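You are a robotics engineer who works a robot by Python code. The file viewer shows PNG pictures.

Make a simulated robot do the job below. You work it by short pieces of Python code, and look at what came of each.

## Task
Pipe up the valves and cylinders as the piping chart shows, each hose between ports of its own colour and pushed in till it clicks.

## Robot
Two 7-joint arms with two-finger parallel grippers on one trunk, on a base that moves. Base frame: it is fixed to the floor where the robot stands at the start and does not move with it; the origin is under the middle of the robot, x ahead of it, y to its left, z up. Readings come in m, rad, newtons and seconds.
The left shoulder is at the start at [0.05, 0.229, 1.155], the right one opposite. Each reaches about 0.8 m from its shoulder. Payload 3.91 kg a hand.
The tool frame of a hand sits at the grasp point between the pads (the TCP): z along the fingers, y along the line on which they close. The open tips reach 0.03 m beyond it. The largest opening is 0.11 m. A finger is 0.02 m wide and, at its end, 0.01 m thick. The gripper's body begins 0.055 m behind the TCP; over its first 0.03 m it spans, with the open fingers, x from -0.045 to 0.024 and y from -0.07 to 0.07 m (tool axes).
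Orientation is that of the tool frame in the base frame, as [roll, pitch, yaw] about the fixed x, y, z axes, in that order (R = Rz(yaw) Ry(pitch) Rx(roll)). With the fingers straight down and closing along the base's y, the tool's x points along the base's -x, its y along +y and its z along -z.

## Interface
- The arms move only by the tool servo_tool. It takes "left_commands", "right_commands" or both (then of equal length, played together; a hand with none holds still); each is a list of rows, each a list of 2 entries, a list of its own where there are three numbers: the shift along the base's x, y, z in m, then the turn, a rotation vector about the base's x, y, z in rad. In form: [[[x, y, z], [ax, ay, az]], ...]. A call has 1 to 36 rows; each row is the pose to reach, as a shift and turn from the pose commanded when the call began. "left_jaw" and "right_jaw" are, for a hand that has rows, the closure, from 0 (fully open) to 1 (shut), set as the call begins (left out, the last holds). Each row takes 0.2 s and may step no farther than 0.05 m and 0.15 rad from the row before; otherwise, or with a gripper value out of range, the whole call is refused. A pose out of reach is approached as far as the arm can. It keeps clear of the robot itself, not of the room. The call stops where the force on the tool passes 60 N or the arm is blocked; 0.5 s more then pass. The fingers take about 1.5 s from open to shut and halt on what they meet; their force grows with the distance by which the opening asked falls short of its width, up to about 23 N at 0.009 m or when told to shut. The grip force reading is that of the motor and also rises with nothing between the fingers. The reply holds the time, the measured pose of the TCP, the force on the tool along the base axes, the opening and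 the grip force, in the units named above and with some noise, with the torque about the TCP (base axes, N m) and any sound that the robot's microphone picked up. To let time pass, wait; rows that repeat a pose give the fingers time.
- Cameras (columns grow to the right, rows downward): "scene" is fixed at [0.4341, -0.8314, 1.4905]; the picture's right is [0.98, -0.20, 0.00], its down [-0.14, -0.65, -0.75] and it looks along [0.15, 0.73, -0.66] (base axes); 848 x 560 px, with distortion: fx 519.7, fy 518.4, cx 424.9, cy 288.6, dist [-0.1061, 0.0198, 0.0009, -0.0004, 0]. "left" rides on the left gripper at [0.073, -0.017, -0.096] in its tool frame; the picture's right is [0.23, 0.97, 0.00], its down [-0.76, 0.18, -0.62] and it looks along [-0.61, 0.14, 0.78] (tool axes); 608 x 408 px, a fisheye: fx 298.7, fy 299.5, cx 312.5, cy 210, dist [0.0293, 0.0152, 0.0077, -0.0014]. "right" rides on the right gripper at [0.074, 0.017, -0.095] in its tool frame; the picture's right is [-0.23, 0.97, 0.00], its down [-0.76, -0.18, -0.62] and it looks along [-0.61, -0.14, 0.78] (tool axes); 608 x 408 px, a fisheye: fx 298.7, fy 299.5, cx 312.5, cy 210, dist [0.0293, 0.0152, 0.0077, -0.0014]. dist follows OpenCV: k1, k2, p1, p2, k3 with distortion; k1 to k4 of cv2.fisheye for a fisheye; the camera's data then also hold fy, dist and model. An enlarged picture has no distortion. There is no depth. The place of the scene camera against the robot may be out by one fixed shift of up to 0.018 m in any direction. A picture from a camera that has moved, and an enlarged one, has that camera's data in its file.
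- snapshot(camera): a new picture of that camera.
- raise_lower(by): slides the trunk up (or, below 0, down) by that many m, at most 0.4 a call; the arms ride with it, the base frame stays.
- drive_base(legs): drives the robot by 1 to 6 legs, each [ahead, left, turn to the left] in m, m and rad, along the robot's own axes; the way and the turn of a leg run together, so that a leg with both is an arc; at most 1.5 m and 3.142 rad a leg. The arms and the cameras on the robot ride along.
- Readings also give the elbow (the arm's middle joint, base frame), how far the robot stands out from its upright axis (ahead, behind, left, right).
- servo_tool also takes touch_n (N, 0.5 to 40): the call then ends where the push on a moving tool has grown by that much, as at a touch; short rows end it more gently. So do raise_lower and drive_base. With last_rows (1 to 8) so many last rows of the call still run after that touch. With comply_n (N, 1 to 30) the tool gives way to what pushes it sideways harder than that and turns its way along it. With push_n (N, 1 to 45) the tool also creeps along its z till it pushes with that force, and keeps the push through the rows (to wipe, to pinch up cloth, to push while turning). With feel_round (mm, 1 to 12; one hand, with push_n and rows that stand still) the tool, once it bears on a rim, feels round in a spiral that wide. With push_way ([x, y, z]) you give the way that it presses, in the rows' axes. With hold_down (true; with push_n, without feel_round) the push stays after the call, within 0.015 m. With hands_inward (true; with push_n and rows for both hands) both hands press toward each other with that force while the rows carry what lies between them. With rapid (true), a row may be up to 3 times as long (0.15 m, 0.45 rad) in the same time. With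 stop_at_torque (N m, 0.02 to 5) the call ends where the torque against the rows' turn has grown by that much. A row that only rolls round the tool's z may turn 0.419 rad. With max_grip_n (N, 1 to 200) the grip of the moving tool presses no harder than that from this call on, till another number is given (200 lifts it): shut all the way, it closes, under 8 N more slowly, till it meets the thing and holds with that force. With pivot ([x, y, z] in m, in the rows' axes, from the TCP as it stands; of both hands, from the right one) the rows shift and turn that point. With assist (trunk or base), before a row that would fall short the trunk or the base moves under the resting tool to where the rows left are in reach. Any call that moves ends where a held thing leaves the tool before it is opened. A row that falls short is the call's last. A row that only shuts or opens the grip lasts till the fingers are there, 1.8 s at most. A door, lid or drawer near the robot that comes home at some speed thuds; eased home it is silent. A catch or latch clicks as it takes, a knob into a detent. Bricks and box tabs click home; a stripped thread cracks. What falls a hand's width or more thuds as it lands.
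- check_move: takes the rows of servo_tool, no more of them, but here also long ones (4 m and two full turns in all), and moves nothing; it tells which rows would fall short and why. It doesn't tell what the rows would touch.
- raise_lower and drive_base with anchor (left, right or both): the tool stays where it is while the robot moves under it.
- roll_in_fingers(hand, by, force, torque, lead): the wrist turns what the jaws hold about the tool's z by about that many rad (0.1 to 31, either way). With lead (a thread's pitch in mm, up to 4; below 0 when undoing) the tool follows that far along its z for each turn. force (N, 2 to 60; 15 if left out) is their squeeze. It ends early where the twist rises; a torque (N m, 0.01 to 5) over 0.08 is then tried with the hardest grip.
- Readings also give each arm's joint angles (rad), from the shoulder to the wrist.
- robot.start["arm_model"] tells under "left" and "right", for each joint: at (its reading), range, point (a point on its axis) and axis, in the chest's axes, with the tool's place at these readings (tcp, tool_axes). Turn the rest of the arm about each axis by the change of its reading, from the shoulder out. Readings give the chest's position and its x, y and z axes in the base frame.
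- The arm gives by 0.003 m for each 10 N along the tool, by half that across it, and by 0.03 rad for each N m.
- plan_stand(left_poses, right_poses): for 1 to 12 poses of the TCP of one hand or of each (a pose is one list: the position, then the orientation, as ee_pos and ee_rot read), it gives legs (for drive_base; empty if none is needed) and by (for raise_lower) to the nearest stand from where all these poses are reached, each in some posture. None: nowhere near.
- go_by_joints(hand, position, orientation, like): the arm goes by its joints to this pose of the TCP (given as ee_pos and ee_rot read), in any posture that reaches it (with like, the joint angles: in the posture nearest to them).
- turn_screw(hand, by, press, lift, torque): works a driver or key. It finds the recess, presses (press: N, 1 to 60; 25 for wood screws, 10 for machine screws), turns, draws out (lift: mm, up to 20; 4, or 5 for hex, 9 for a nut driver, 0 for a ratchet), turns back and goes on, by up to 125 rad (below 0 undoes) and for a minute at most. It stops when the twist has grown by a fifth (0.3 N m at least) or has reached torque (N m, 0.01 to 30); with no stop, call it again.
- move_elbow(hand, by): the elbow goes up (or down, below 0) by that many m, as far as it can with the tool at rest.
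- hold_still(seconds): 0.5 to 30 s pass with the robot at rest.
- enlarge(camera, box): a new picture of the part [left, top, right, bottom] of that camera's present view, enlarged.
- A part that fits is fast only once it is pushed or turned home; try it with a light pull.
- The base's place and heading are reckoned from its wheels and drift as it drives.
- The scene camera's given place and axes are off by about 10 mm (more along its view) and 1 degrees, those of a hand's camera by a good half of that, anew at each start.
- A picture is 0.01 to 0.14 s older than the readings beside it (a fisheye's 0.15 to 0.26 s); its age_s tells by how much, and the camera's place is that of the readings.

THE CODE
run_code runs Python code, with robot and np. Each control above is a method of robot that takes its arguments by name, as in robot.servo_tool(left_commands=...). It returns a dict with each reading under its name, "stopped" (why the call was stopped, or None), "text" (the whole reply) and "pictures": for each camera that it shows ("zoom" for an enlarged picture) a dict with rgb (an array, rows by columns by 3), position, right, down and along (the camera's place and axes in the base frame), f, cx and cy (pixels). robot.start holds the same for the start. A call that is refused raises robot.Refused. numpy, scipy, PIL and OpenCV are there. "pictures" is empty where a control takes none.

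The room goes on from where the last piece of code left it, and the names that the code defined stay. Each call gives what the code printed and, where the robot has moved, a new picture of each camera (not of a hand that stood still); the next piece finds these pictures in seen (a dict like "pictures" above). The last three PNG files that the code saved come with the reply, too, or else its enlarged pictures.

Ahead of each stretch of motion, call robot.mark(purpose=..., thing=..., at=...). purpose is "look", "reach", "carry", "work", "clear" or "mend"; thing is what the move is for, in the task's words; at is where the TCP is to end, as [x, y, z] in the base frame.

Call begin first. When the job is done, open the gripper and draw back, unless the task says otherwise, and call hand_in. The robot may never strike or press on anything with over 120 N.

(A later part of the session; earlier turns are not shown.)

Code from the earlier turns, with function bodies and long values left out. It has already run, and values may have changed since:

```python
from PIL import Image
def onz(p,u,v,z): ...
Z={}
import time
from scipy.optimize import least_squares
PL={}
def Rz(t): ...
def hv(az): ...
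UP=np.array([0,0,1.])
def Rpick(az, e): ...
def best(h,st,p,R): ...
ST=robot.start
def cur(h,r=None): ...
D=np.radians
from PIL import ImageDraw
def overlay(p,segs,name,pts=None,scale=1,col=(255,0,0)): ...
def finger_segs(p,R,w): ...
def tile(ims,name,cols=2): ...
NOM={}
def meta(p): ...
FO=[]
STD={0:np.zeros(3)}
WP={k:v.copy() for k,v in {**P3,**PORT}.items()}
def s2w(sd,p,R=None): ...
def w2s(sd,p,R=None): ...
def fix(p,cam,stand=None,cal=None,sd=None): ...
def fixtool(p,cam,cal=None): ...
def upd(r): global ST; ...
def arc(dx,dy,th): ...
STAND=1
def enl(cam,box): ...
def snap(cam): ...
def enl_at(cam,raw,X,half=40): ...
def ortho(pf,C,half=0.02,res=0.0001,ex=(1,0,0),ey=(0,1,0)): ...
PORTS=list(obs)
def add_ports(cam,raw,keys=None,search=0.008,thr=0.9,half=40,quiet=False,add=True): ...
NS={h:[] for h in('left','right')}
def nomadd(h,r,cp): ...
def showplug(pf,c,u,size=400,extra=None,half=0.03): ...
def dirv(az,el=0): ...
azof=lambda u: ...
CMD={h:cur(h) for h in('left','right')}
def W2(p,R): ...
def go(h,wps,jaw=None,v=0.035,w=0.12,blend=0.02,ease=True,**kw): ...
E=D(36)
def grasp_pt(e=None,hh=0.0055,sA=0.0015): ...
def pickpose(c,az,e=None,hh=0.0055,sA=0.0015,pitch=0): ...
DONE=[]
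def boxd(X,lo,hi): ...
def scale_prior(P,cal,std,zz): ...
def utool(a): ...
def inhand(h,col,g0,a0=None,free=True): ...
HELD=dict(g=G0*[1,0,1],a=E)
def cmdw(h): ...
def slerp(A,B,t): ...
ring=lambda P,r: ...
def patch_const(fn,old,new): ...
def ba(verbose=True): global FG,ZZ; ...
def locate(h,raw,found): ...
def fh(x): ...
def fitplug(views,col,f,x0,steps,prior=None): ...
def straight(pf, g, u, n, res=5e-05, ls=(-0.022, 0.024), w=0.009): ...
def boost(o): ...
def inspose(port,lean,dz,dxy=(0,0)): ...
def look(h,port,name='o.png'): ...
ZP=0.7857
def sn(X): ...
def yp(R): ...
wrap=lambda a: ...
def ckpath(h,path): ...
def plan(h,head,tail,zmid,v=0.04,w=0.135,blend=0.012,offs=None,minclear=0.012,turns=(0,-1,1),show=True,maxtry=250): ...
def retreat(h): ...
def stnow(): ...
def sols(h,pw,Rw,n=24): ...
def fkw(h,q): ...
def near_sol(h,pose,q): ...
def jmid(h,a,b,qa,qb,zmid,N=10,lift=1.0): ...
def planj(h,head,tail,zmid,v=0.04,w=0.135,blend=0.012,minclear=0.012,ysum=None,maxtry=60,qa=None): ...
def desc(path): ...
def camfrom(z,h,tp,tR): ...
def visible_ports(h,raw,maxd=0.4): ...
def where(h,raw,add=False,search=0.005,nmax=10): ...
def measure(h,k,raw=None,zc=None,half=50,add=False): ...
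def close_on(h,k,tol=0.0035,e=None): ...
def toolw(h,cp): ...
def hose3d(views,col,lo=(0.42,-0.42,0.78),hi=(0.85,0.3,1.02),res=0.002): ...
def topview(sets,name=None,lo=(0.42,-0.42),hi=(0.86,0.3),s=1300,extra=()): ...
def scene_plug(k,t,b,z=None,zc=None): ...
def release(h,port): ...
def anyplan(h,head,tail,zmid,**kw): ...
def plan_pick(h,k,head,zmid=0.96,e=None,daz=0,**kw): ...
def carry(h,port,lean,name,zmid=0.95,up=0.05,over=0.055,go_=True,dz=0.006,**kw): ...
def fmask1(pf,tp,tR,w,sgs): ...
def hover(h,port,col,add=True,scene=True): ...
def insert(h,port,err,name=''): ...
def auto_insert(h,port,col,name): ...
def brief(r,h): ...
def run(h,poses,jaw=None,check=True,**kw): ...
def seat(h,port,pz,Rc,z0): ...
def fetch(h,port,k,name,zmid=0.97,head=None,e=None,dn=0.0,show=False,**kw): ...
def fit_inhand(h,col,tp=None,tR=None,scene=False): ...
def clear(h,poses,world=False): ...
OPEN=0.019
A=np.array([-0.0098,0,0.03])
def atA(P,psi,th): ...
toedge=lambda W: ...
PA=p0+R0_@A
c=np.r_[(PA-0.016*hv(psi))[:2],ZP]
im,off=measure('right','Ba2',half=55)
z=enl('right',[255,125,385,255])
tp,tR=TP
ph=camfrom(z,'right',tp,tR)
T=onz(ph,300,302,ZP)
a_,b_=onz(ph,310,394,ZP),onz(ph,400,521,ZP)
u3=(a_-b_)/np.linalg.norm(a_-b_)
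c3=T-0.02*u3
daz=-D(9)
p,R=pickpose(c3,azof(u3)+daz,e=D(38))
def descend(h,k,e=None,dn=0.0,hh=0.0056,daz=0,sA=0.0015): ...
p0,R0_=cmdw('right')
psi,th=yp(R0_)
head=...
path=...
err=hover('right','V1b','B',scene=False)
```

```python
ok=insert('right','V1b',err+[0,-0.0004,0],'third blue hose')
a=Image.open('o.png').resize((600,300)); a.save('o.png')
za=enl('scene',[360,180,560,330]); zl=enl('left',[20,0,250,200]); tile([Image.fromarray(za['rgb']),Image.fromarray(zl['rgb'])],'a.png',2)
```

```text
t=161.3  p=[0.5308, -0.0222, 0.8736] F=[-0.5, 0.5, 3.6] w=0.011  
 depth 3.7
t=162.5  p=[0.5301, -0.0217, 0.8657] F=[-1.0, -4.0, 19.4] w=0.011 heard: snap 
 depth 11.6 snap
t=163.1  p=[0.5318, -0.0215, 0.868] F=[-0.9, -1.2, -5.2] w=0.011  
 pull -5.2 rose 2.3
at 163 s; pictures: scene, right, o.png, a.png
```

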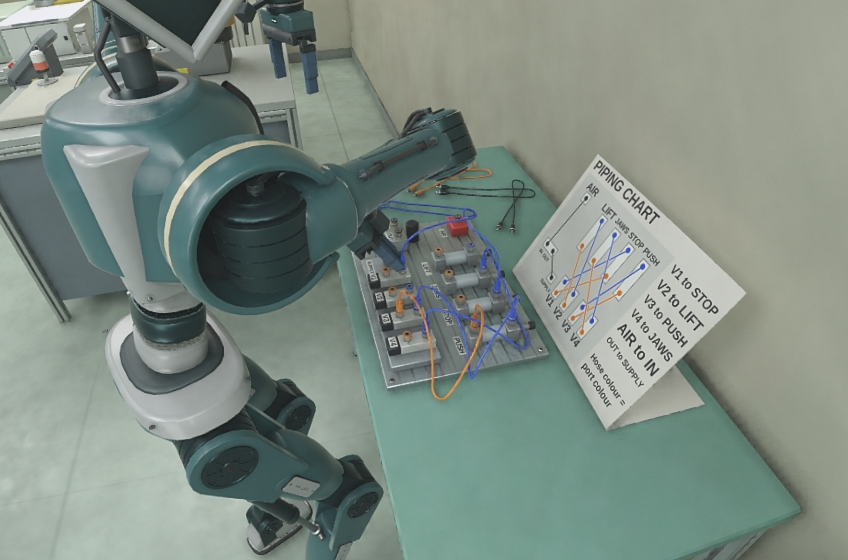

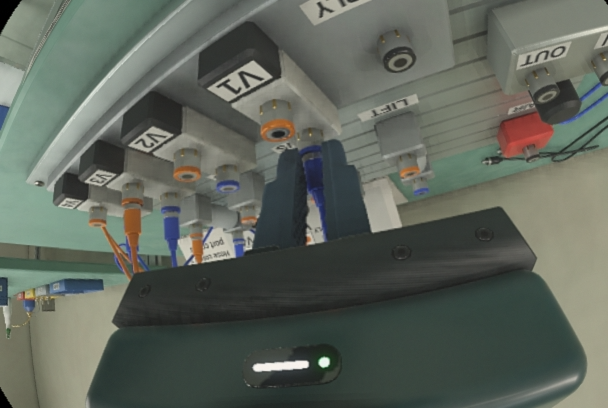

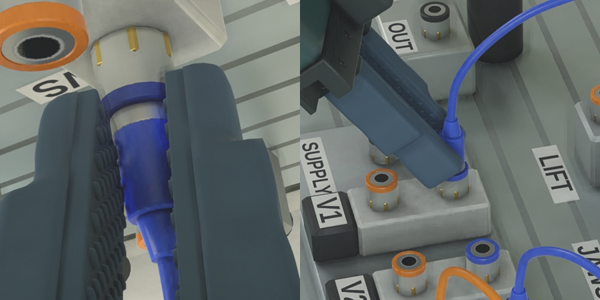

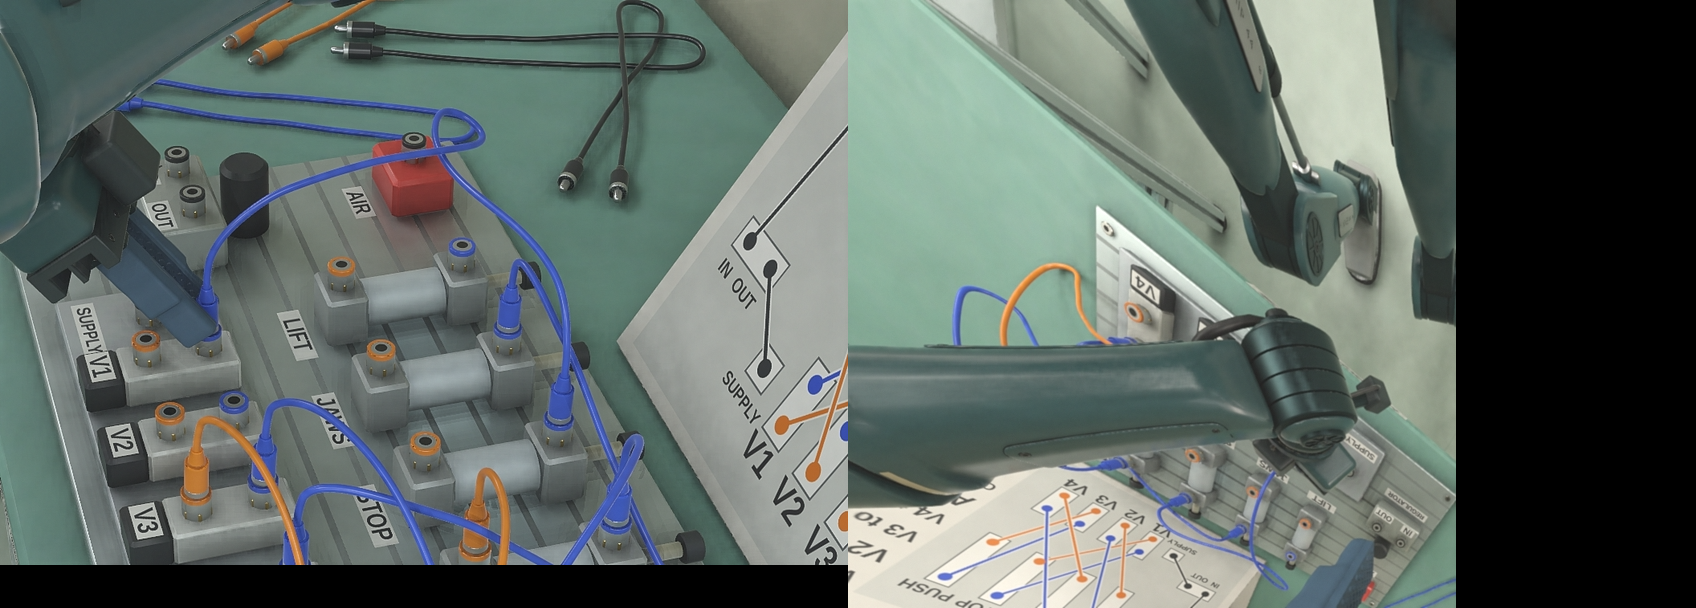

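```python
t0=time.time(); ba(); print(time.time()-t0, NOM['right'][0], len(NS['right']))
ZP=ZZ[0]; ZT=ZP-0.006
for k in PORTS: print(k,WP[k],end='; ')
for k in('Bd1','Bd2','Oc1','Oc2','Od1','Od2','Ka1','Ka2'):
    t,b=WP[k+'t'],WP[k+'b']; u=t-b; u[2]=0; u/=np.linalg.norm(u); c=(t+b)/2; c[2]=ZP; PL[k]=(c,u)
for k,(a,b) in dict(Ob1=((511,301),(469,272)),Ob2=((475,333),(432,307))).items():
    t,b=onz(fix(Z['l3'],'left',0),*a,ZP),onz(fix(Z['l3'],'left',0),*b,ZP); PL[k]=((t+b)/2,(t-b)/np.linalg.norm(t-b))
for k,(a,b) in dict(Kb1=((434,473),(461,428)),Kb2=((520,489),(525,440))).items():
    t,b=onz(fix(Z['s7'],'scene'),*a,ZP),onz(fix(Z['s7'],'scene'),*b,ZP); PL[k]=((t+b)/2,(t-b)/np.linalg.norm(t-b))
keys=['Bd1','Ob1','Ob2','Oc1','Od1','Ka1','Kb1','Kb2']; print(); print([(k,PL[k][0][:2].round(3).tolist(),round(np.degrees(azof(PL[k][1])))) for k in keys])
HELD.update(a=E,g=grasp_pt())
ins=[('LIFTb',160),('V2b',180),('V1o',180),('STOPo',120),('JAWSo',150),('V4o',170),('LIFTo',180),('AIR',180),('SUP',180)]
for st in [(0.2,y,D(a),z) for y in(0.03,0.1,0.17) for a in(-30,-45) for z in(1.14,1.2)]:
    r1=[best('left',st,*pickpose(PL[k][0],azof(PL[k][1]))) for k in keys]; r2=[best('left',st,*inspose(p_,l,0)) for p_,l in ins]
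    r3=[best('left',st,*pickpose(np.array([x,y,ZP]),D(a))) for x,y,a in((0.55,0.34,90),(0.66,0.36,90),(0.66,0.36,120),(0.72,0.32,55))]
    print(np.round(st,2),np.round(r1,1),np.round(r2,1),np.round(r3,1))
Image.new('RGB',(8,8)).save('o.png')
```

```text
cost 51.8 FG [0.0098 0.0296 0.0005] z [0.7861 0.84   0.8379] stands {0: array([0., 0., 0.]), 1: array([0.0021, 0.0009, 0.0143])}
scene [-0.0109  0.0083 -0.0083  0.0152  0.0077  0.0129]
right [-0.0014  0.0075 -0.0128  0.0038 -0.0029  0.0157]
left [-0.0078 -0.0004 -0.0053 -0.0047 -0.0002  0.01  ]
shifts [('r', [0.2, -0.0, 0.2, 0.2, -0.0, -0.2]), ('r', [0.1, 0.0, 0.1, 0.1, -0.1, -0.0]), ('r', [-0.1, 0.1, 0.2, 0.0, 0.2, 0.4]), ('r', [0.5, 0.2, 0.0, 0.1, -0.4, -0.1]), ('r', [0.1, 0.3, -0.1, -0.2, -0.3, -0.1]), ('r', [-0.3, 0.0, -0.4, -0.4, 0.2, 0.0]), ('r', [-0.8, 0.0, -0.0, 0.0, -1.0, 1.2])]
worst [(1.6, 'right', 1, 'STOPo'), (1.2, 'right', 0, 'Oa1b'), (1.1, 'right', 0, 'Oa2b'), (1.1, 'right', 0, 'Ba2c')]
26.32483720779419 [ 0.0732  0.0178 -0.0949] 21
V1o [ 0.5185 -0.0292  0.84  ]; V1b [ 0.5525 -0.0279  0.84  ]; V2o [ 0.5208 -0.0911  0.84  ]; V2b [ 0.5548 -0.0898  0.84  ]; V3o [ 0.5232 -0.1531  0.84  ]; V3b [ 0.5571 -0.1518  0.84  ]; V4o [ 0.5254 -0.2151  0.84  ]; V4b [ 0.5594 -0.2138  0.84  ]; SUP [0.5283 0.0312 0.82  ]; IN [0.5669 0.1496 0.838 ]; OUT [0.5686 0.1057 0.8379]; AIR [0.7144 0.1381 0.834 ]; LIFTo [0.638  0.0152 0.8379]; LIFTb [0.7099 0.0179 0.8379]; JAWSo [ 0.6409 -0.0626  0.838 ]; JAWSb [ 0.7127 -0.06    0.838 ]; STOPo [ 0.6438 -0.1406  0.8379]; STOPb [ 0.7156 -0.138   0.8379]; PUSHo [ 0.6467 -0.2186  0.8379]; PUSHb [ 0.7186 -0.2159  0.8379]; 
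[('Bd1', [0.55, 0.301], 156), ('Ob1', [0.519, 0.478], 68), ('Ob2', [0.546, 0.467], 70), ('Oc1', [0.647, 0.428], 167), ('Od1', [0.664, 0.341], -147), ('Ka1', [0.727, 0.329], 162), ('Kb1', [0.824, 0.145], -127), ('Kb2', [0.851, 0.129], -113)]
[ 0.2   0.03 -0.52  1.14] [ 0.2  0.2  0.2  0.4  0.3  0.3 -1.   0.3] [ 0.2  0.3  0.1  0.4  0.2 -1.   0.1  0.1 -1. ] [0.1 0.2 0.2 0.2]
[ 0.2   0.03 -0.52  1.2 ] [ 0.3  0.3  0.4  0.4  0.3  0.2 -1.  -1. ] [0.3 0.4 0.2 0.5 0.3 0.2 0.2 0.2 0.1] [0.2 0.3 0.4 0.4]
[ 0.2   0.03 -0.79  1.14] [0.6 0.2 0.2 0.5 0.2 0.4 0.4 0.6] [ 0.   0.2 -1.   0.2  0.   0.4 -1.  -1.  -1. ] [0.2 0.4 0.5 0.3]
[ 0.2   0.03 -0.79  1.2 ] [ 0.5  0.   0.1  0.5  0.4  0.3 -1.   0.4] [ 0.2  0.3  0.1  0.3  0.1  0.4  0.1  0.1 -1. ] [0.3 0.3 0.4 0.5]
[ 0.2   0.1  -0.52  1.14] [0.3 0.1 0.1 0.4 0.4 0.2 0.2 0.4] [ 0.4  0.4  0.3  0.6  0.4 -1.   0.3  0.2  0.2] [0.1 0.1 0.2 0.2]
[ 0.2   0.1  -0.52  1.2 ] [ 0.5  0.3  0.3  0.4  0.4  0.2 -1.  -1. ] [ 0.5  0.4  0.3  0.7  0.5 -1.   0.4  0.3  0.3] [0.2 0.2 0.3 0.3]
[ 0.2   0.1  -0.79  1.14] [0.4 0.1 0.1 0.5 0.3 0.4 0.5 0.7] [0.2 0.4 0.2 0.4 0.2 0.4 0.1 0.  0. ] [0.2 0.1 0.3 0.2]
[ 0.2   0.1  -0.79  1.2 ] [0.5 0.3 0.3 0.4 0.4 0.3 0.5 0.6] [0.3 0.4 0.3 0.5 0.3 0.3 0.2 0.2 0.2] [0.3 0.3 0.3 0.3]
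[ 0.2   0.17 -0.52  1.14] [ 0.4 -1.   0.   0.4  0.5  0.2 -1.   0.4] [ 0.6 -1.  -1.   0.7  0.6 -1.   0.4  0.4  0.3] [0.2 0.2 0.2 0.2]
[ 0.2   0.17 -0.52  1.2 ] [ 0.5  0.3  0.3  0.4  0.5  0.2 -1.  -1. ] [ 0.7 -1.   0.   0.7  0.6 -1.   0.4  0.5  0.4] [0.3 0.3 0.3 0.3]
[ 0.2   0.17 -0.79  1.14] [0.4 0.  0.  0.5 0.5 0.3 0.6 0.8] [ 0.3  0.4  0.4  0.6  0.4 -1.   0.3  0.2  0.2] [0.2 0.2 0.2 0.2]
[ 0.2   0.17 -0.79  1.2 ] [0.5 0.2 0.3 0.5 0.5 0.3 0.5 0.6] [ 0.4  0.4  0.4  0.7  0.5 -1.   0.4  0.3  0.3] [0.2 0.3 0.4 0.2]
at 163 s; pictures: o.png
```

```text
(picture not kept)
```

```python
st=stnow(); B=Rz(st[2])
park=s2w(STD[STAND],B@np.array([0.34,-0.30,-0.06])+[st[0],st[1],st[3]],B@Rpick(D(225),D(110))); print(park[0])
hd=retreat('right'); hd.append((hd[-1][0]+[0.0,0.0,0.07],hd[-1][1]))
path=anyplan('right',hd,[park],1.09,v=0.045); desc(path)
release('right','V1b'); robot.mark(purpose='clear',thing='right hand, out of the way',at=list(map(float,path[-1][0]))); r=run('right',path)
tgt=w2s(STD[STAND],np.array([0.203,0.10,0])); x,y,th=ST['robot x, y, heading']; d=Rz(-th)@(tgt-[x,y,0]); leg=arc(d[0],d[1],-0.76-th); print(leg)
robot.mark(purpose='reach',thing='blue hose on the left',at=[0.62,0.065,1.19])
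r=upd(robot.drive_base(legs=[leg])); print([l for l in r['text'].split('\n') if l.startswith(('robot x','stop','left_ee','right_ee','heard','chest p'))])
CMD={h:cur(h) for h in CMD}
```

```text
[ 0.6454 -0.3225  1.1383]
no plan: right hand would fall short: row 14, 15, 16, 17, 18, 19, 20, 21, 22, 23, 24, 25 (row 14: the arm would meet the robot's body; short by 0.01 m and 1.1 rad; another posture of the arm reaches the last p
plan 14 0.61 (np.float64(88.0), 0.3, 0.65, (0.05, -0.06)) 19 {'chart': 0.3184, 'table': 0.1198, 'panel': 0.0846, 'plugs': 0.0753}
[ 0.523 -0.019  0.883] [164. 128.] ytilt 0.0
[ 0.51  -0.015  0.953] [164. 128.] ytilt -0.0
[ 0.532 -0.054  1.014] [168. 126.] ytilt -0.0
[ 0.572 -0.126  1.044] [176. 123.] ytilt -0.0
[ 0.609 -0.199  1.076] [186. 118.] ytilt -0.0
[ 0.631 -0.251  1.099] [199. 115.] ytilt -0.0
[ 0.641 -0.28   1.114] [214. 114.] ytilt -0.0
[ 0.644 -0.303  1.125] [229. 112.] ytilt -0.0
[ 0.642 -0.318  1.134] [244. 111.] ytilt -0.0
[ 0.639 -0.324  1.138] [252. 110.] ytilt 0.0
t=163.8  p=[0.53, -0.0196, 0.8662] F=[0.6, 0.1, 0.2] w=0.0188  
t=167.8  p=[0.6415, -0.3199, 1.1338] F=[-0.1, -0.1, 0.1] w=0.0188 right hand out of reach, approached as far as the arm can: row 18 (row 18: joint 7 at its  q=[2.129, 1.499, -1.688, 2.276, -1.293, 1.518, -3.011]
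[-0.04495590108071134, 0.3316896455250393, -1.225]
['left_ee_pos: [0.6174, 0.0406, 1.193]', 'left_ee_rot: [3.14, 0.002, 2.407]', 'right_ee_pos: [0.2576, -0.3616, 1.1341]', 'right_ee_rot: [3.14, 0.36, 3.093]', 'robot x, y, heading: [0.2032, 0.0908, -0.735]', 'chest position: [0.2028, 0.0909, 1.1963]', 'stops so far: 2', "stopped in leg 1: the robot was blocked (the scanner: something stands in the base's way); the commanded pose is now the measured one"]
at 176 s; pictures: scene, right, left
```

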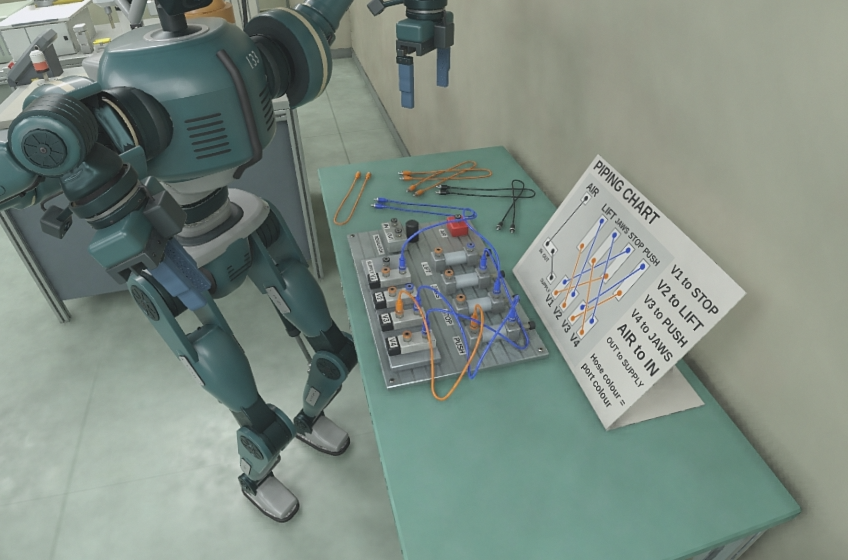

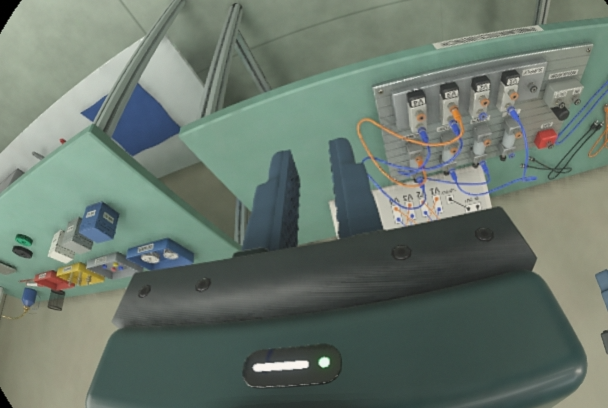

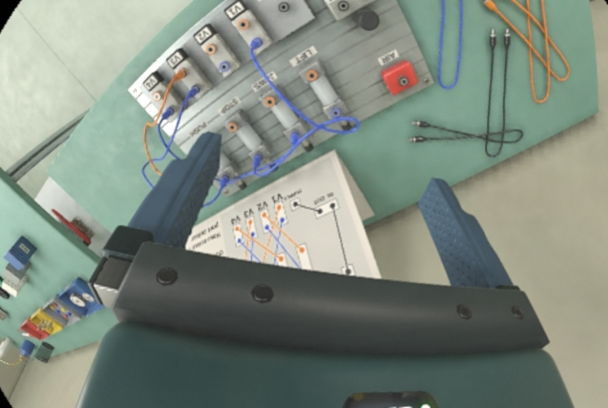

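```python
STAND=2; STD[2]=STD[1].copy()
free=[k for k in PORTS if k not in DONE]
for h in('left','right'): nomadd(h,ST,seen[h])
a=add_ports('left',seen['left'],keys=free,search=0.02,add=False,half=45)
# coarse stand from these, then the fine search
P_=np.array([f['X'] for f in a.values()]); Q_=np.array([WP[k] for k in a]); raw_=np.array([w2s(STD[2],p) for p in P_])
STD[2]=least_squares(lambda sd:(np.array([s2w(sd,p) for p in raw_])-Q_)[:,:2].ravel(),STD[2],loss='soft_l1',f_scale=0.001).x; print(STD[2])
a=add_ports('left',seen['left'],keys=free,search=0.006,half=45); b=add_ports('right',seen['right'],keys=free,search=0.008,half=45); add_ports('scene',seen['scene'],keys=free,search=0.004,half=35)
ba()
def seats(keys,name='o.png'):
    ims=[]; raw=snap('scene')
    for k in keys:
        z=fix(enl_at('scene',raw,WP[k]+0.012*UP,35),'scene'); col={'b':'B','o':'O'}.get(k[-1],'K'); c0=WP[k]+0.0106*UP
        im=Image.fromarray(ortho(z,c0,half=0.021,res=0.00017,ex=z['right'],ey=z['down'])); d=ImageDraw.Draw(im); d.text((3,3),k,fill='yellow'); ims.append(im)
    tile(ims,name,min(5,len(ims)) if len(ims)!=8 else 4)
seats(DONE)
```

```text
left V1o(4.1,2.5|0.98) V2o(5.3,2.5|0.98) V2b(5.2,3.3|0.98) V4o(8.0,2.9|0.95) SUP(2.8,2.6|0.96) OUT(1.1,3.3|0.94) AIR(0.1,6.4|0.96) LIFTo(2.9,5.0|0.95) LIFTb(2.7,6.5|0.96) JAWSo(4.5,5.1|0.97) STOPo(6.2,5.3|0.98)
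[-0.0024 -0.0033 -0.007 ]
left V1o(0.1,0.0|0.98) V2o(0.2,0.0|0.98) V2b(0.1,0.0|0.98) V4o(0.1,0.2|0.96) SUP(0.1,-0.1|0.96) OUT(0.1,-0.1|0.94) AIR(-0.1,-0.2|0.96) LIFTo(-0.0,0.0|0.95) LIFTb(-0.1,-0.0|0.96) JAWSo(0.0,0.0|0.97) STOPo(-0.2,0.2|0.98)
right V1o(3.0,1.3|0.96) V2o(3.0,0.9|0.96) V2b(3.1,0.9|0.97) V4o(3.1,0.4|0.97) SUP(2.9,1.4|0.96) IN(3.3,2.3|0.95) OUT(3.3,2.1|0.95) AIR(4.5,2.6|0.94) LIFTo(4.0,1.8|0.96) LIFTb(4.7,2.0|0.96) JAWSo(3.9,1.2|0.97) STOPo(4.3,1.1|0.98)
scene V1o(0.0,-0.2|0.96) V2o(0.0,-0.3|0.95) V2b(-0.0,-0.2|0.94) V4o(0.1,-0.1|0.92) SUP(-0.1,-0.4|0.96) IN(-0.1,-0.5|0.97) OUT(-0.1,-0.4|0.96) AIR(-0.3,-0.6|0.97) LIFTo(-0.2,-0.4|0.96) LIFTb(-0.3,-0.4|0.97) JAWSo(-0.1,-0.2|0.96) STOPo(-0.1,-0.0|0.96)
cost 56.4 FG [0.0098 0.0295 0.0005] z [0.786  0.84   0.8379] stands {0: array([0., 0., 0.]), 1: array([0.002 , 0.001 , 0.0145]), 2: array([-0.0028, -0.0032, -0.0074])}
scene [-0.0109  0.0083 -0.0087  0.0153  0.0074  0.0126]
right [-0.0014  0.0076 -0.0129  0.0043 -0.0026  0.0154]
left [-0.0077 -0.0007 -0.0059 -0.0051  0.0007  0.0096]
shifts [('r', [0.5, 0.2, -0.0, 0.1, -0.4, -0.2]), ('r', [0.1, 0.3, -0.1, -0.2, -0.3, -0.1]), ('r', [-0.3, 0.0, -0.3, -0.4, 0.1, 0.0]), ('r', [-0.9, 0.1, 0.0, 0.2, -1.1, 1.1]), ('l', [0.1, -0.1, 0.2, 0.5, -0.1, 0.2]), ('r', [-0.1, 0.1, -0.5, -1.9, 0.5, 0.8]), ('s', [-0.1, -0.2, 0.1, -0.1, -0.1, -0.1])]
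worst [(1.6, 'right', 1, 'STOPo'), (1.2, 'right', 0, 'Oa1b'), (1.1, 'right', 1, 'V2b'), (1.1, 'right', 1, 'PUSHo')]
at 176 s; pictures: o.png
```

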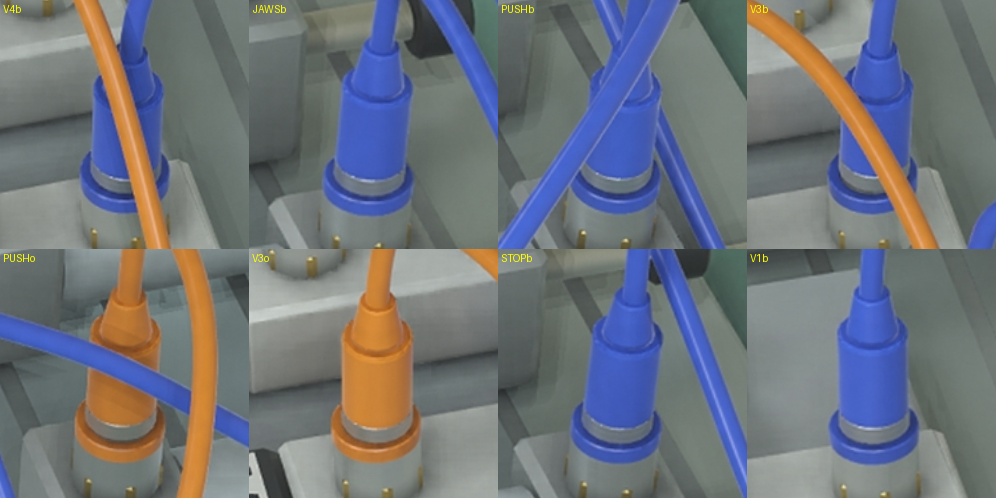

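```python
ZP=0.7859; ZT=0.7799
zs=enl('scene',[380,195,560,330]); zl=enl('left',[200,20,380,200]); zr=enl('right',[440,85,560,205])
X=hose3d([fix(zs,'scene'),fix(zl,'left'),fix(zr,'right')],'B',lo=(0.5,-0.2,0.8),hi=(0.85,0.15,1.08),res=0.0015)
im=topview([X],hi=(0.84,0.2),lo=(0.48,-0.25),s=1300); print(X[np.argsort(X[:,2])[-3:]])
for y in np.arange(-0.12,0.1,0.03):
    Y=X[np.abs(X[:,1]-y)<0.003]; print(round(y,2),sorted(set((round(a,2),round(b,2)) for a,b in Y[:,[0,2]].tolist())))
raw=snap('scene'); ims=[]
for k in('Bd1','Bd2','Ob1','Ob2','Oc1','Oc2','Od1','Od2','Ka1','Ka2','Kb1','Kb2'):
    c,u=PL[k]; vs=[]
    for cam in('scene','left','right'):
        z=enl_at(cam,seen[cam],c,35)
        if z is not None and not(cam=='right'): vs.append((fix(z,cam),None))
    x,sc_=fitplug(vs,k[0],lambda x:(np.r_[x[:2],ZP],dirv(x[2])),np.r_[c[:2],azof(u)],[0.001,0.001,0.03],prior=[0.003,0.003,0.1]); PL[k]=(np.r_[x[:2],ZP],dirv(x[2])); print(k,len(vs),x[:2],round(np.degrees(x[2])),((x[:2]-c[:2])*1e3).round(1),round(sc_),end=' | ')
    if k[0]=='K': ims.append(showplug(vs[-1][0],*PL[k],230))
T=Image.new('RGB',(im.width+460,max(im.height,460))); T.paste(im,(0,0))
for i,q in enumerate(ims): T.paste(q,(im.width+230*(i%2),230*(i//2)))
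T.save('o.png')
```

```text
[[ 0.641  -0.0125  0.9425]
 [ 0.6395 -0.0125  0.944 ]
 [ 0.638  -0.0125  0.944 ]]
-0.12 [(0.69, 0.89), (0.69, 0.9), (0.7, 0.89), (0.7, 0.91), (0.7, 0.92), (0.71, 0.9), (0.71, 0.91), (0.72, 0.87), (0.72, 0.88), (0.72, 0.9), (0.72, 0.91), (0.74, 0.81), (0.74, 0.82), (0.75, 0.81)]
-0.09 [(0.55, 0.84), (0.56, 0.83), (0.56, 0.84), (0.7, 0.92), (0.71, 0.89), (0.71, 0.91), (0.71, 0.92), (0.72, 0.88), (0.72, 0.89)]
-0.06 [(0.6, 0.8), (0.7, 0.84), (0.7, 0.92), (0.71, 0.83), (0.71, 0.84), (0.71, 0.85), (0.71, 0.86), (0.71, 0.87), (0.71, 0.88), (0.72, 0.83), (0.72, 0.84), (0.72, 0.85), (0.72, 0.86)]
-0.03 [(0.54, 0.84), (0.55, 0.83), (0.55, 0.84), (0.55, 0.85), (0.55, 0.86), (0.55, 0.87), (0.55, 0.88), (0.55, 0.89), (0.56, 0.83), (0.56, 0.84), (0.56, 0.85), (0.56, 0.86), (0.56, 0.87), (0.56, 0.88), (0.56, 0.89), (0.56, 0.9), (0.56, 0.91), (0.57, 0.9), (0.57, 0.91), (0.58, 0.91), (0.58, 0.92), (0.68, 0.92), (0.69, 0.91), (0.69, 0.92)]
0.0 [(0.68, 0.92), (0.68, 0.93), (0.69, 0.91), (0.69, 0.92), (0.7, 0.91)]
0.03 [(0.68, 0.92), (0.68, 0.93), (0.69, 0.91), (0.69, 0.92), (0.69, 0.93), (0.7, 0.88), (0.7, 0.89), (0.71, 0.88), (0.71, 0.91), (0.72, 0.9), (0.72, 0.91)]
0.06 []
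0.09 []
Bd1 1 [0.5504 0.3003] 156 [ 0.8 -0.5] 292 | Bd2 1 [0.5621 0.3277] 157 [ 0.5 -0.4] 291 | Ob1 1 [0.5187 0.4779] 69 [ 0.  -0.6] 227 | Ob2 1 [0.5464 0.4669] 69 [ 0.2 -0.5] 223 | Oc1 1 [0.6478 0.428 ] 167 [ 0.5 -0. ] 290 | Oc2 1 [0.6497 0.457 ] 170 [-0.2 -0.2] 281 | Od1 2 [0.664  0.3414] -147 [-0.4  0.6] 629 | Od2 1 [0.6487 0.3684] -137 [-1.4 -0.1] 193 | Ka1 2 [0.727  0.3285] 164 [ 0.4 -0.5] 181 | Ka2 2 [0.7368 0.3575] 164 [0.5 0.2] 228 | Kb1 2 [0.8231 0.1458] -126 [-0.6  0.4] 152 | Kb2 2 [0.85   0.1288] -114 [-0.6  0.2] 136 |
at 176 s; pictures: o.png
```

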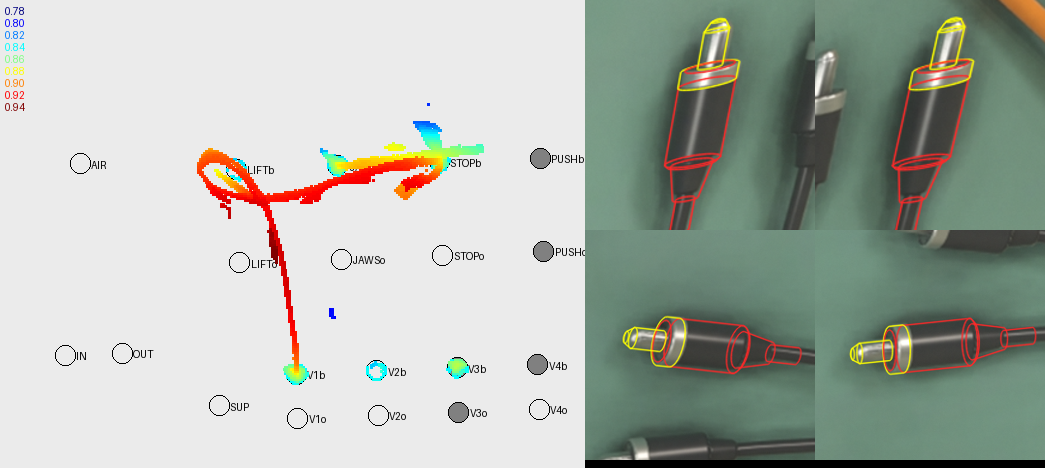

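```python
h='left'; p0,R0_=cmdw(h)
path=plan_pick(h,'Bd1',[(p0,R0_)],0.0); desc(path)
robot.mark(purpose='reach',thing='fourth blue hose, first plug',at=list(map(float,path[-1][0]-0.03*UP))); r=run(h,path,jaw=OPEN)
raw=snap(h); im,off=measure(h,'Bd1',raw,add=True)
zf=enl(h,[260,125,370,235]); tile([im.resize((608,608)),overlay(fixtool(zf,h),finger_segs(np.zeros(3),np.eye(3),ST['left_width']+0.001),None)],'o.png',2)
```

```text
at pick {'chart': 0.2311, 'table': 0.0218, 'panel': 0.0342, 'plugs': 0.0629}
planj 0 0.59 [-0.91  1.97 -0.12  1.95  2.17 -1.26  0.43] 0.3 14 {'chart': 0.2388, 'table': 0.0518, 'panel': 0.0479, 'plugs': 0.0639}
[0.618 0.048 1.183] [138.  88.] ytilt -0.0
[0.618 0.083 1.131] [142.  80.] ytilt -2.0
[0.614 0.128 1.071] [145.  70.] ytilt -4.0
[0.605 0.175 1.013] [149.  60.] ytilt -4.0
[0.592 0.223 0.957] [152.  50.] ytilt -3.0
[0.576 0.272 0.902] [155.  41.] ytilt -1.0
[0.566 0.296 0.849] [156.  36.] ytilt -0.0
t=178.9  p=[0.564, 0.2973, 0.8353] F=[0.4, -0.1, -0.1] w=0.019  q=[-0.372, 1.316, -0.291, 1.852, 1.679, -1.782, 0.621]
 locate 1 shift [ 2.2158 -1.5554  0.8902 -0.3257  0.0083  0.6547] cost 2.6
Bd1 at [0.5506 0.3005 0.7859] az 156.0 moved [0.2 0.2 0. ] score 89 tool-cmd [ 0.6 -0.6  0.1] in tool [-30.1   0.9  44. ]
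at 179 s; pictures: scene, left, o.png
```

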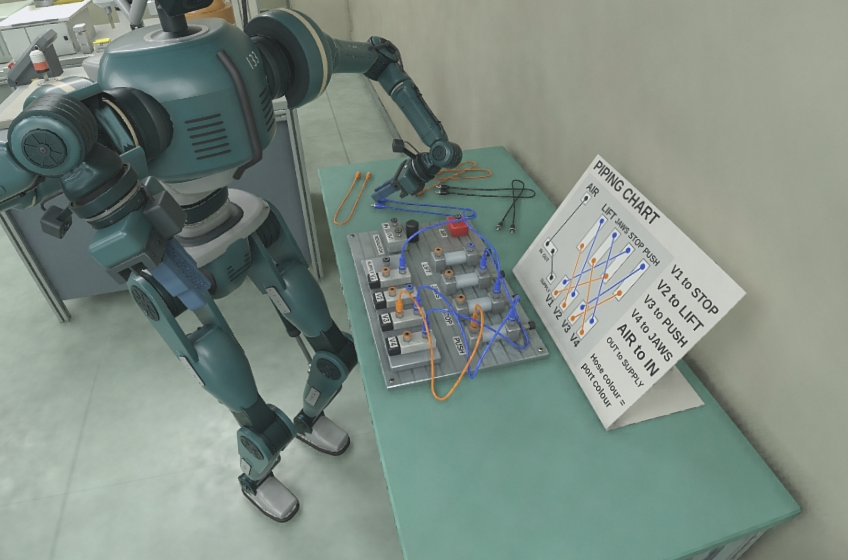

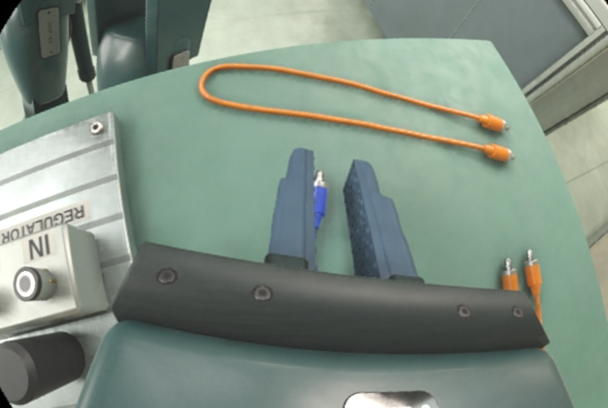

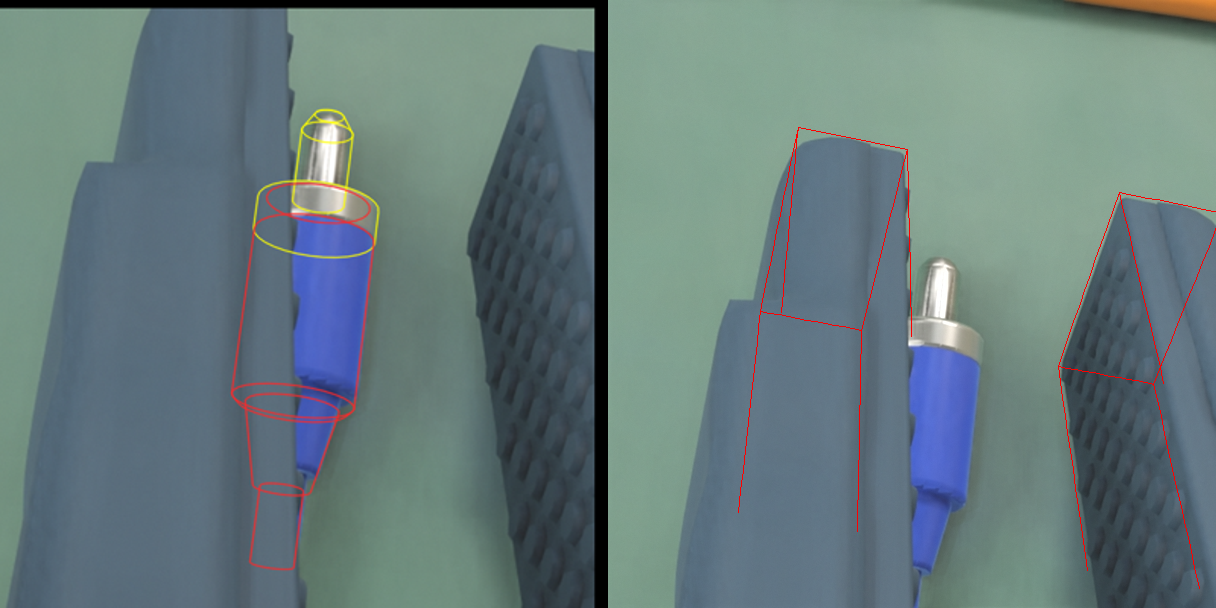

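```python
for sx,sy,uv in [(1,-1,(299,151)),(1,1,(513,196))]: FO.append(('left',meta(zf),sx,sy,0.019,np.array(uv,float)))
ok=descend(h,'Bd1')
if ok:
    p0,R0_=cmdw(h); pi_,Ri=inspose('LIFTb',170,0.0065)
    path=anyplan(h,[(p0+0.02*UP,R0_),(p0+0.05*UP,R0_)],[(pi_+[-0.012,0.11,0.035],Ri),(pi_+[-0.003,0.035,0.01],Ri),(pi_+0.002*UP,Ri),(pi_,Ri)],0.9,v=0.03,blend=0.008); desc(path)
```

```text
locate 1 shift [ 2.1772 -1.6662  0.9601 -0.348   0.0076  0.6471] cost 2.7
Bd1 at [0.5507 0.3006 0.7859] az 155.9 moved [0.1 0.1 0. ] score 99 tool-cmd [ 0.5 -0.8  0.2] in tool [-30.3   1.2  43.9]
t=180.7  p=[0.5674, 0.2969, 0.8061] F=[0.6, -0.9, 1.5] w=0.019  
Bd1 at [0.55   0.3021 0.7859] az 156.2 moved [-0.7  1.5  0. ] score 284 tool-cmd [ 0.8 -0.5  0. ] in tool [-5.  1. 27.]
 h 5.6 sA -0.2 y 1.0 yaw -0.2
t=181.2  p=[0.5674, 0.2969, 0.8061] F=[-0.2, 1.8, 0.0] w=0.0103  
 in hand: ds,dh,dy mm [ 0.5 -0.   0. ] pitch,yaw deg [0.4 0.6] score 104
no plan: 
plan 0 0.45 (np.float64(14.0), 0.5, 0.5, (0, 0)) 20 {'chart': 0.1798, 'table': 0.0311, 'panel': 0.0386, 'plugs': 0.0461}
[0.566 0.297 0.815] [156.  36.] ytilt 0.0
[0.57  0.292 0.859] [157.  39.] ytilt 0.0
[0.588 0.266 0.876] [159.  53.] ytilt 0.0
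[0.606 0.24  0.89 ] [161.  68.] ytilt 0.0
[0.624 0.214 0.901] [164.  82.] ytilt 0.0
[0.643 0.188 0.909] [166.  97.] ytilt 0.0
[0.661 0.162 0.915] [168. 111.] ytilt 0.0
[0.679 0.133 0.918] [170. 125.] ytilt 0.0
[0.687 0.079 0.9  ] [170. 126.] ytilt -0.0
[0.691 0.034 0.888] [170. 126.] ytilt -0.0
at 181 s; pictures: scene, left, o.png
```

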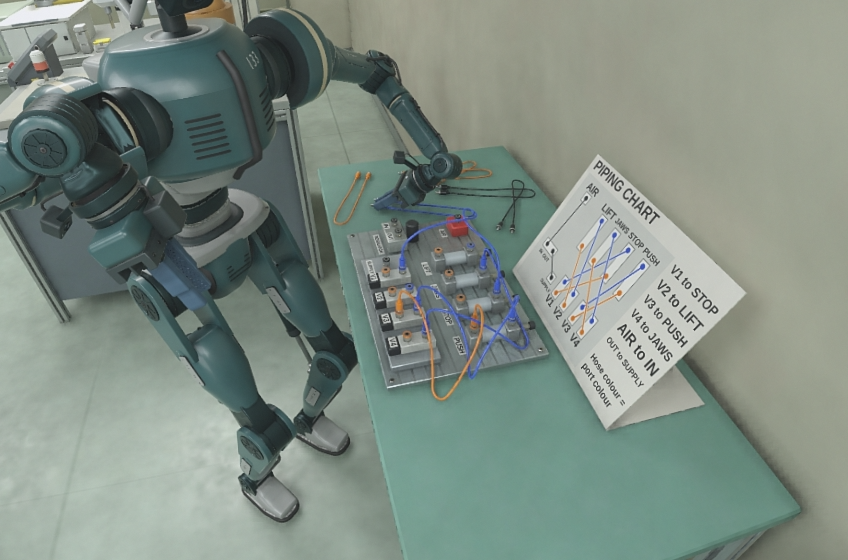

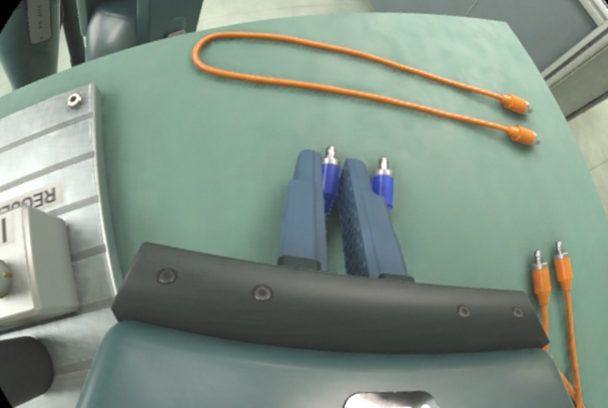

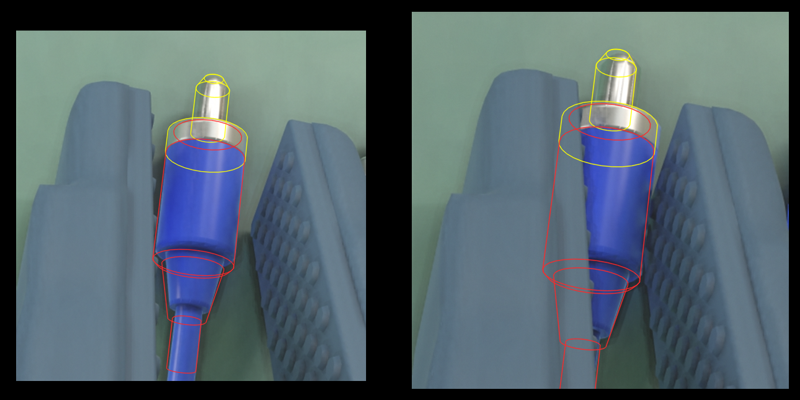

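```python
robot.mark(purpose='carry',thing='fourth blue hose to LIFT',at=list(map(float,path[-1][0]))); r=run(h,path)
err=hover(h,'LIFTb','B',scene=False)
```

```text
t=185.7  p=[0.692, 0.0264, 0.883] F=[0.1, -0.4, -0.1] w=0.0104  q=[0.236, 0.798, -0.642, 2.22, 0.164, -1.7, 1.354]
 locate 4 shift [-0.1079 -1.4375 -0.0966  0.9442  1.0666  1.1601] cost 6.6
 in hand: ds,dh,dy mm [ 0.2 -0.1 -0.6] pitch,yaw deg [0.4 0.4] score 90
 tip-port mm [-0.  -0.8  5.5] axis [-0.005  0.003 -1.   ] port seen True tool-cmd [-0.1 -0.9 -0.9]
at 186 s; pictures: scene, left, h.png
```

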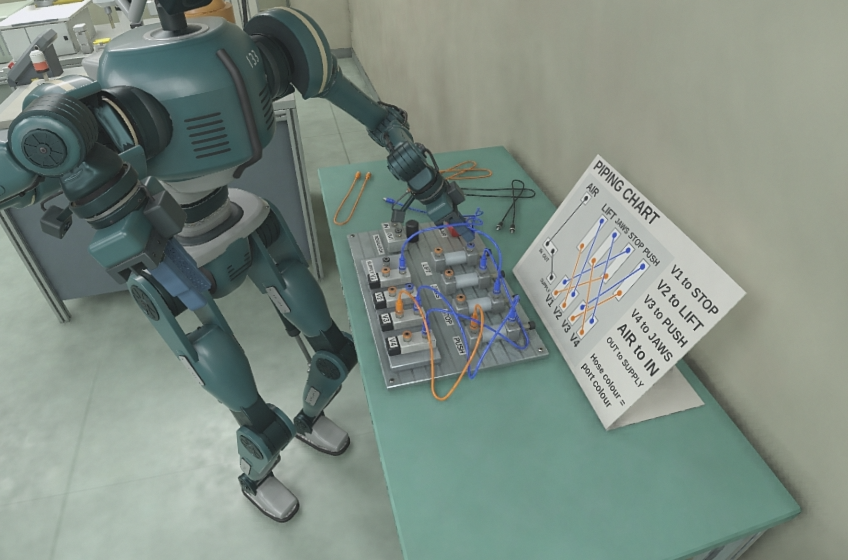

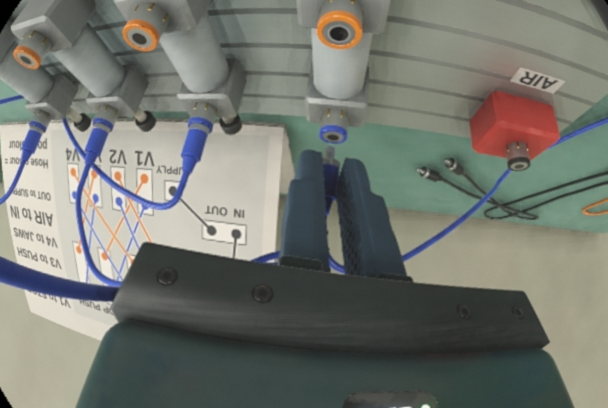

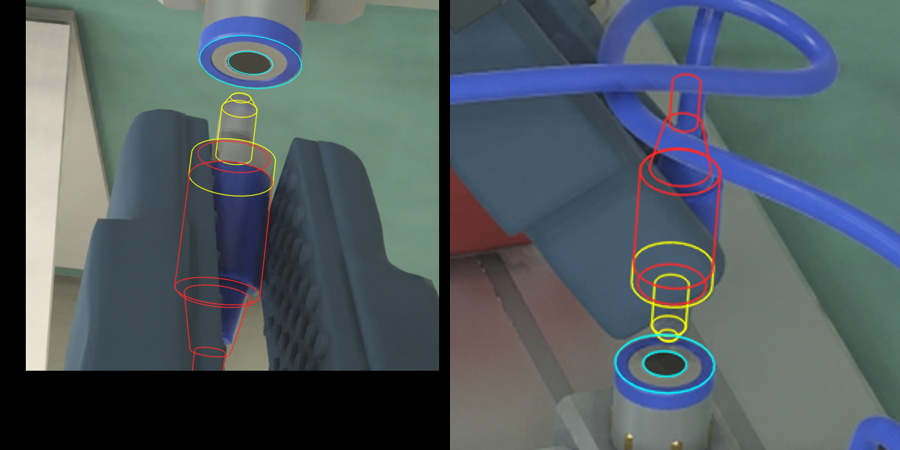

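```python
ok=insert(h,'LIFTb',err+[0.0003,-0.0004,0],'fourth blue hose')
a=Image.open('o.png').resize((600,300)); a.save('o.png')
z5=enl('scene',[350,160,490,250]); zr=enl('right',[540,70,608,150]); tile([Image.fromarray(z5['rgb']),Image.fromarray(zr['rgb']).resize((500,500))],'a.png',2)
```

```text
t=186.9  p=[0.6917, 0.027, 0.8746] F=[-0.8, 1.4, 4.6] w=0.0104  
 depth 3.0
t=188.3  p=[0.6903, 0.0269, 0.8672] F=[-0.8, 5.4, 13.5] w=0.0105 heard: snap 
 depth 10.4 snap
t=189.0  p=[0.6908, 0.0268, 0.8676] F=[0.3, 2.0, -4.4] w=0.0105  
 pull -4.4 rose 0.4
at 189 s; pictures: scene, left, o.png, a.png
```

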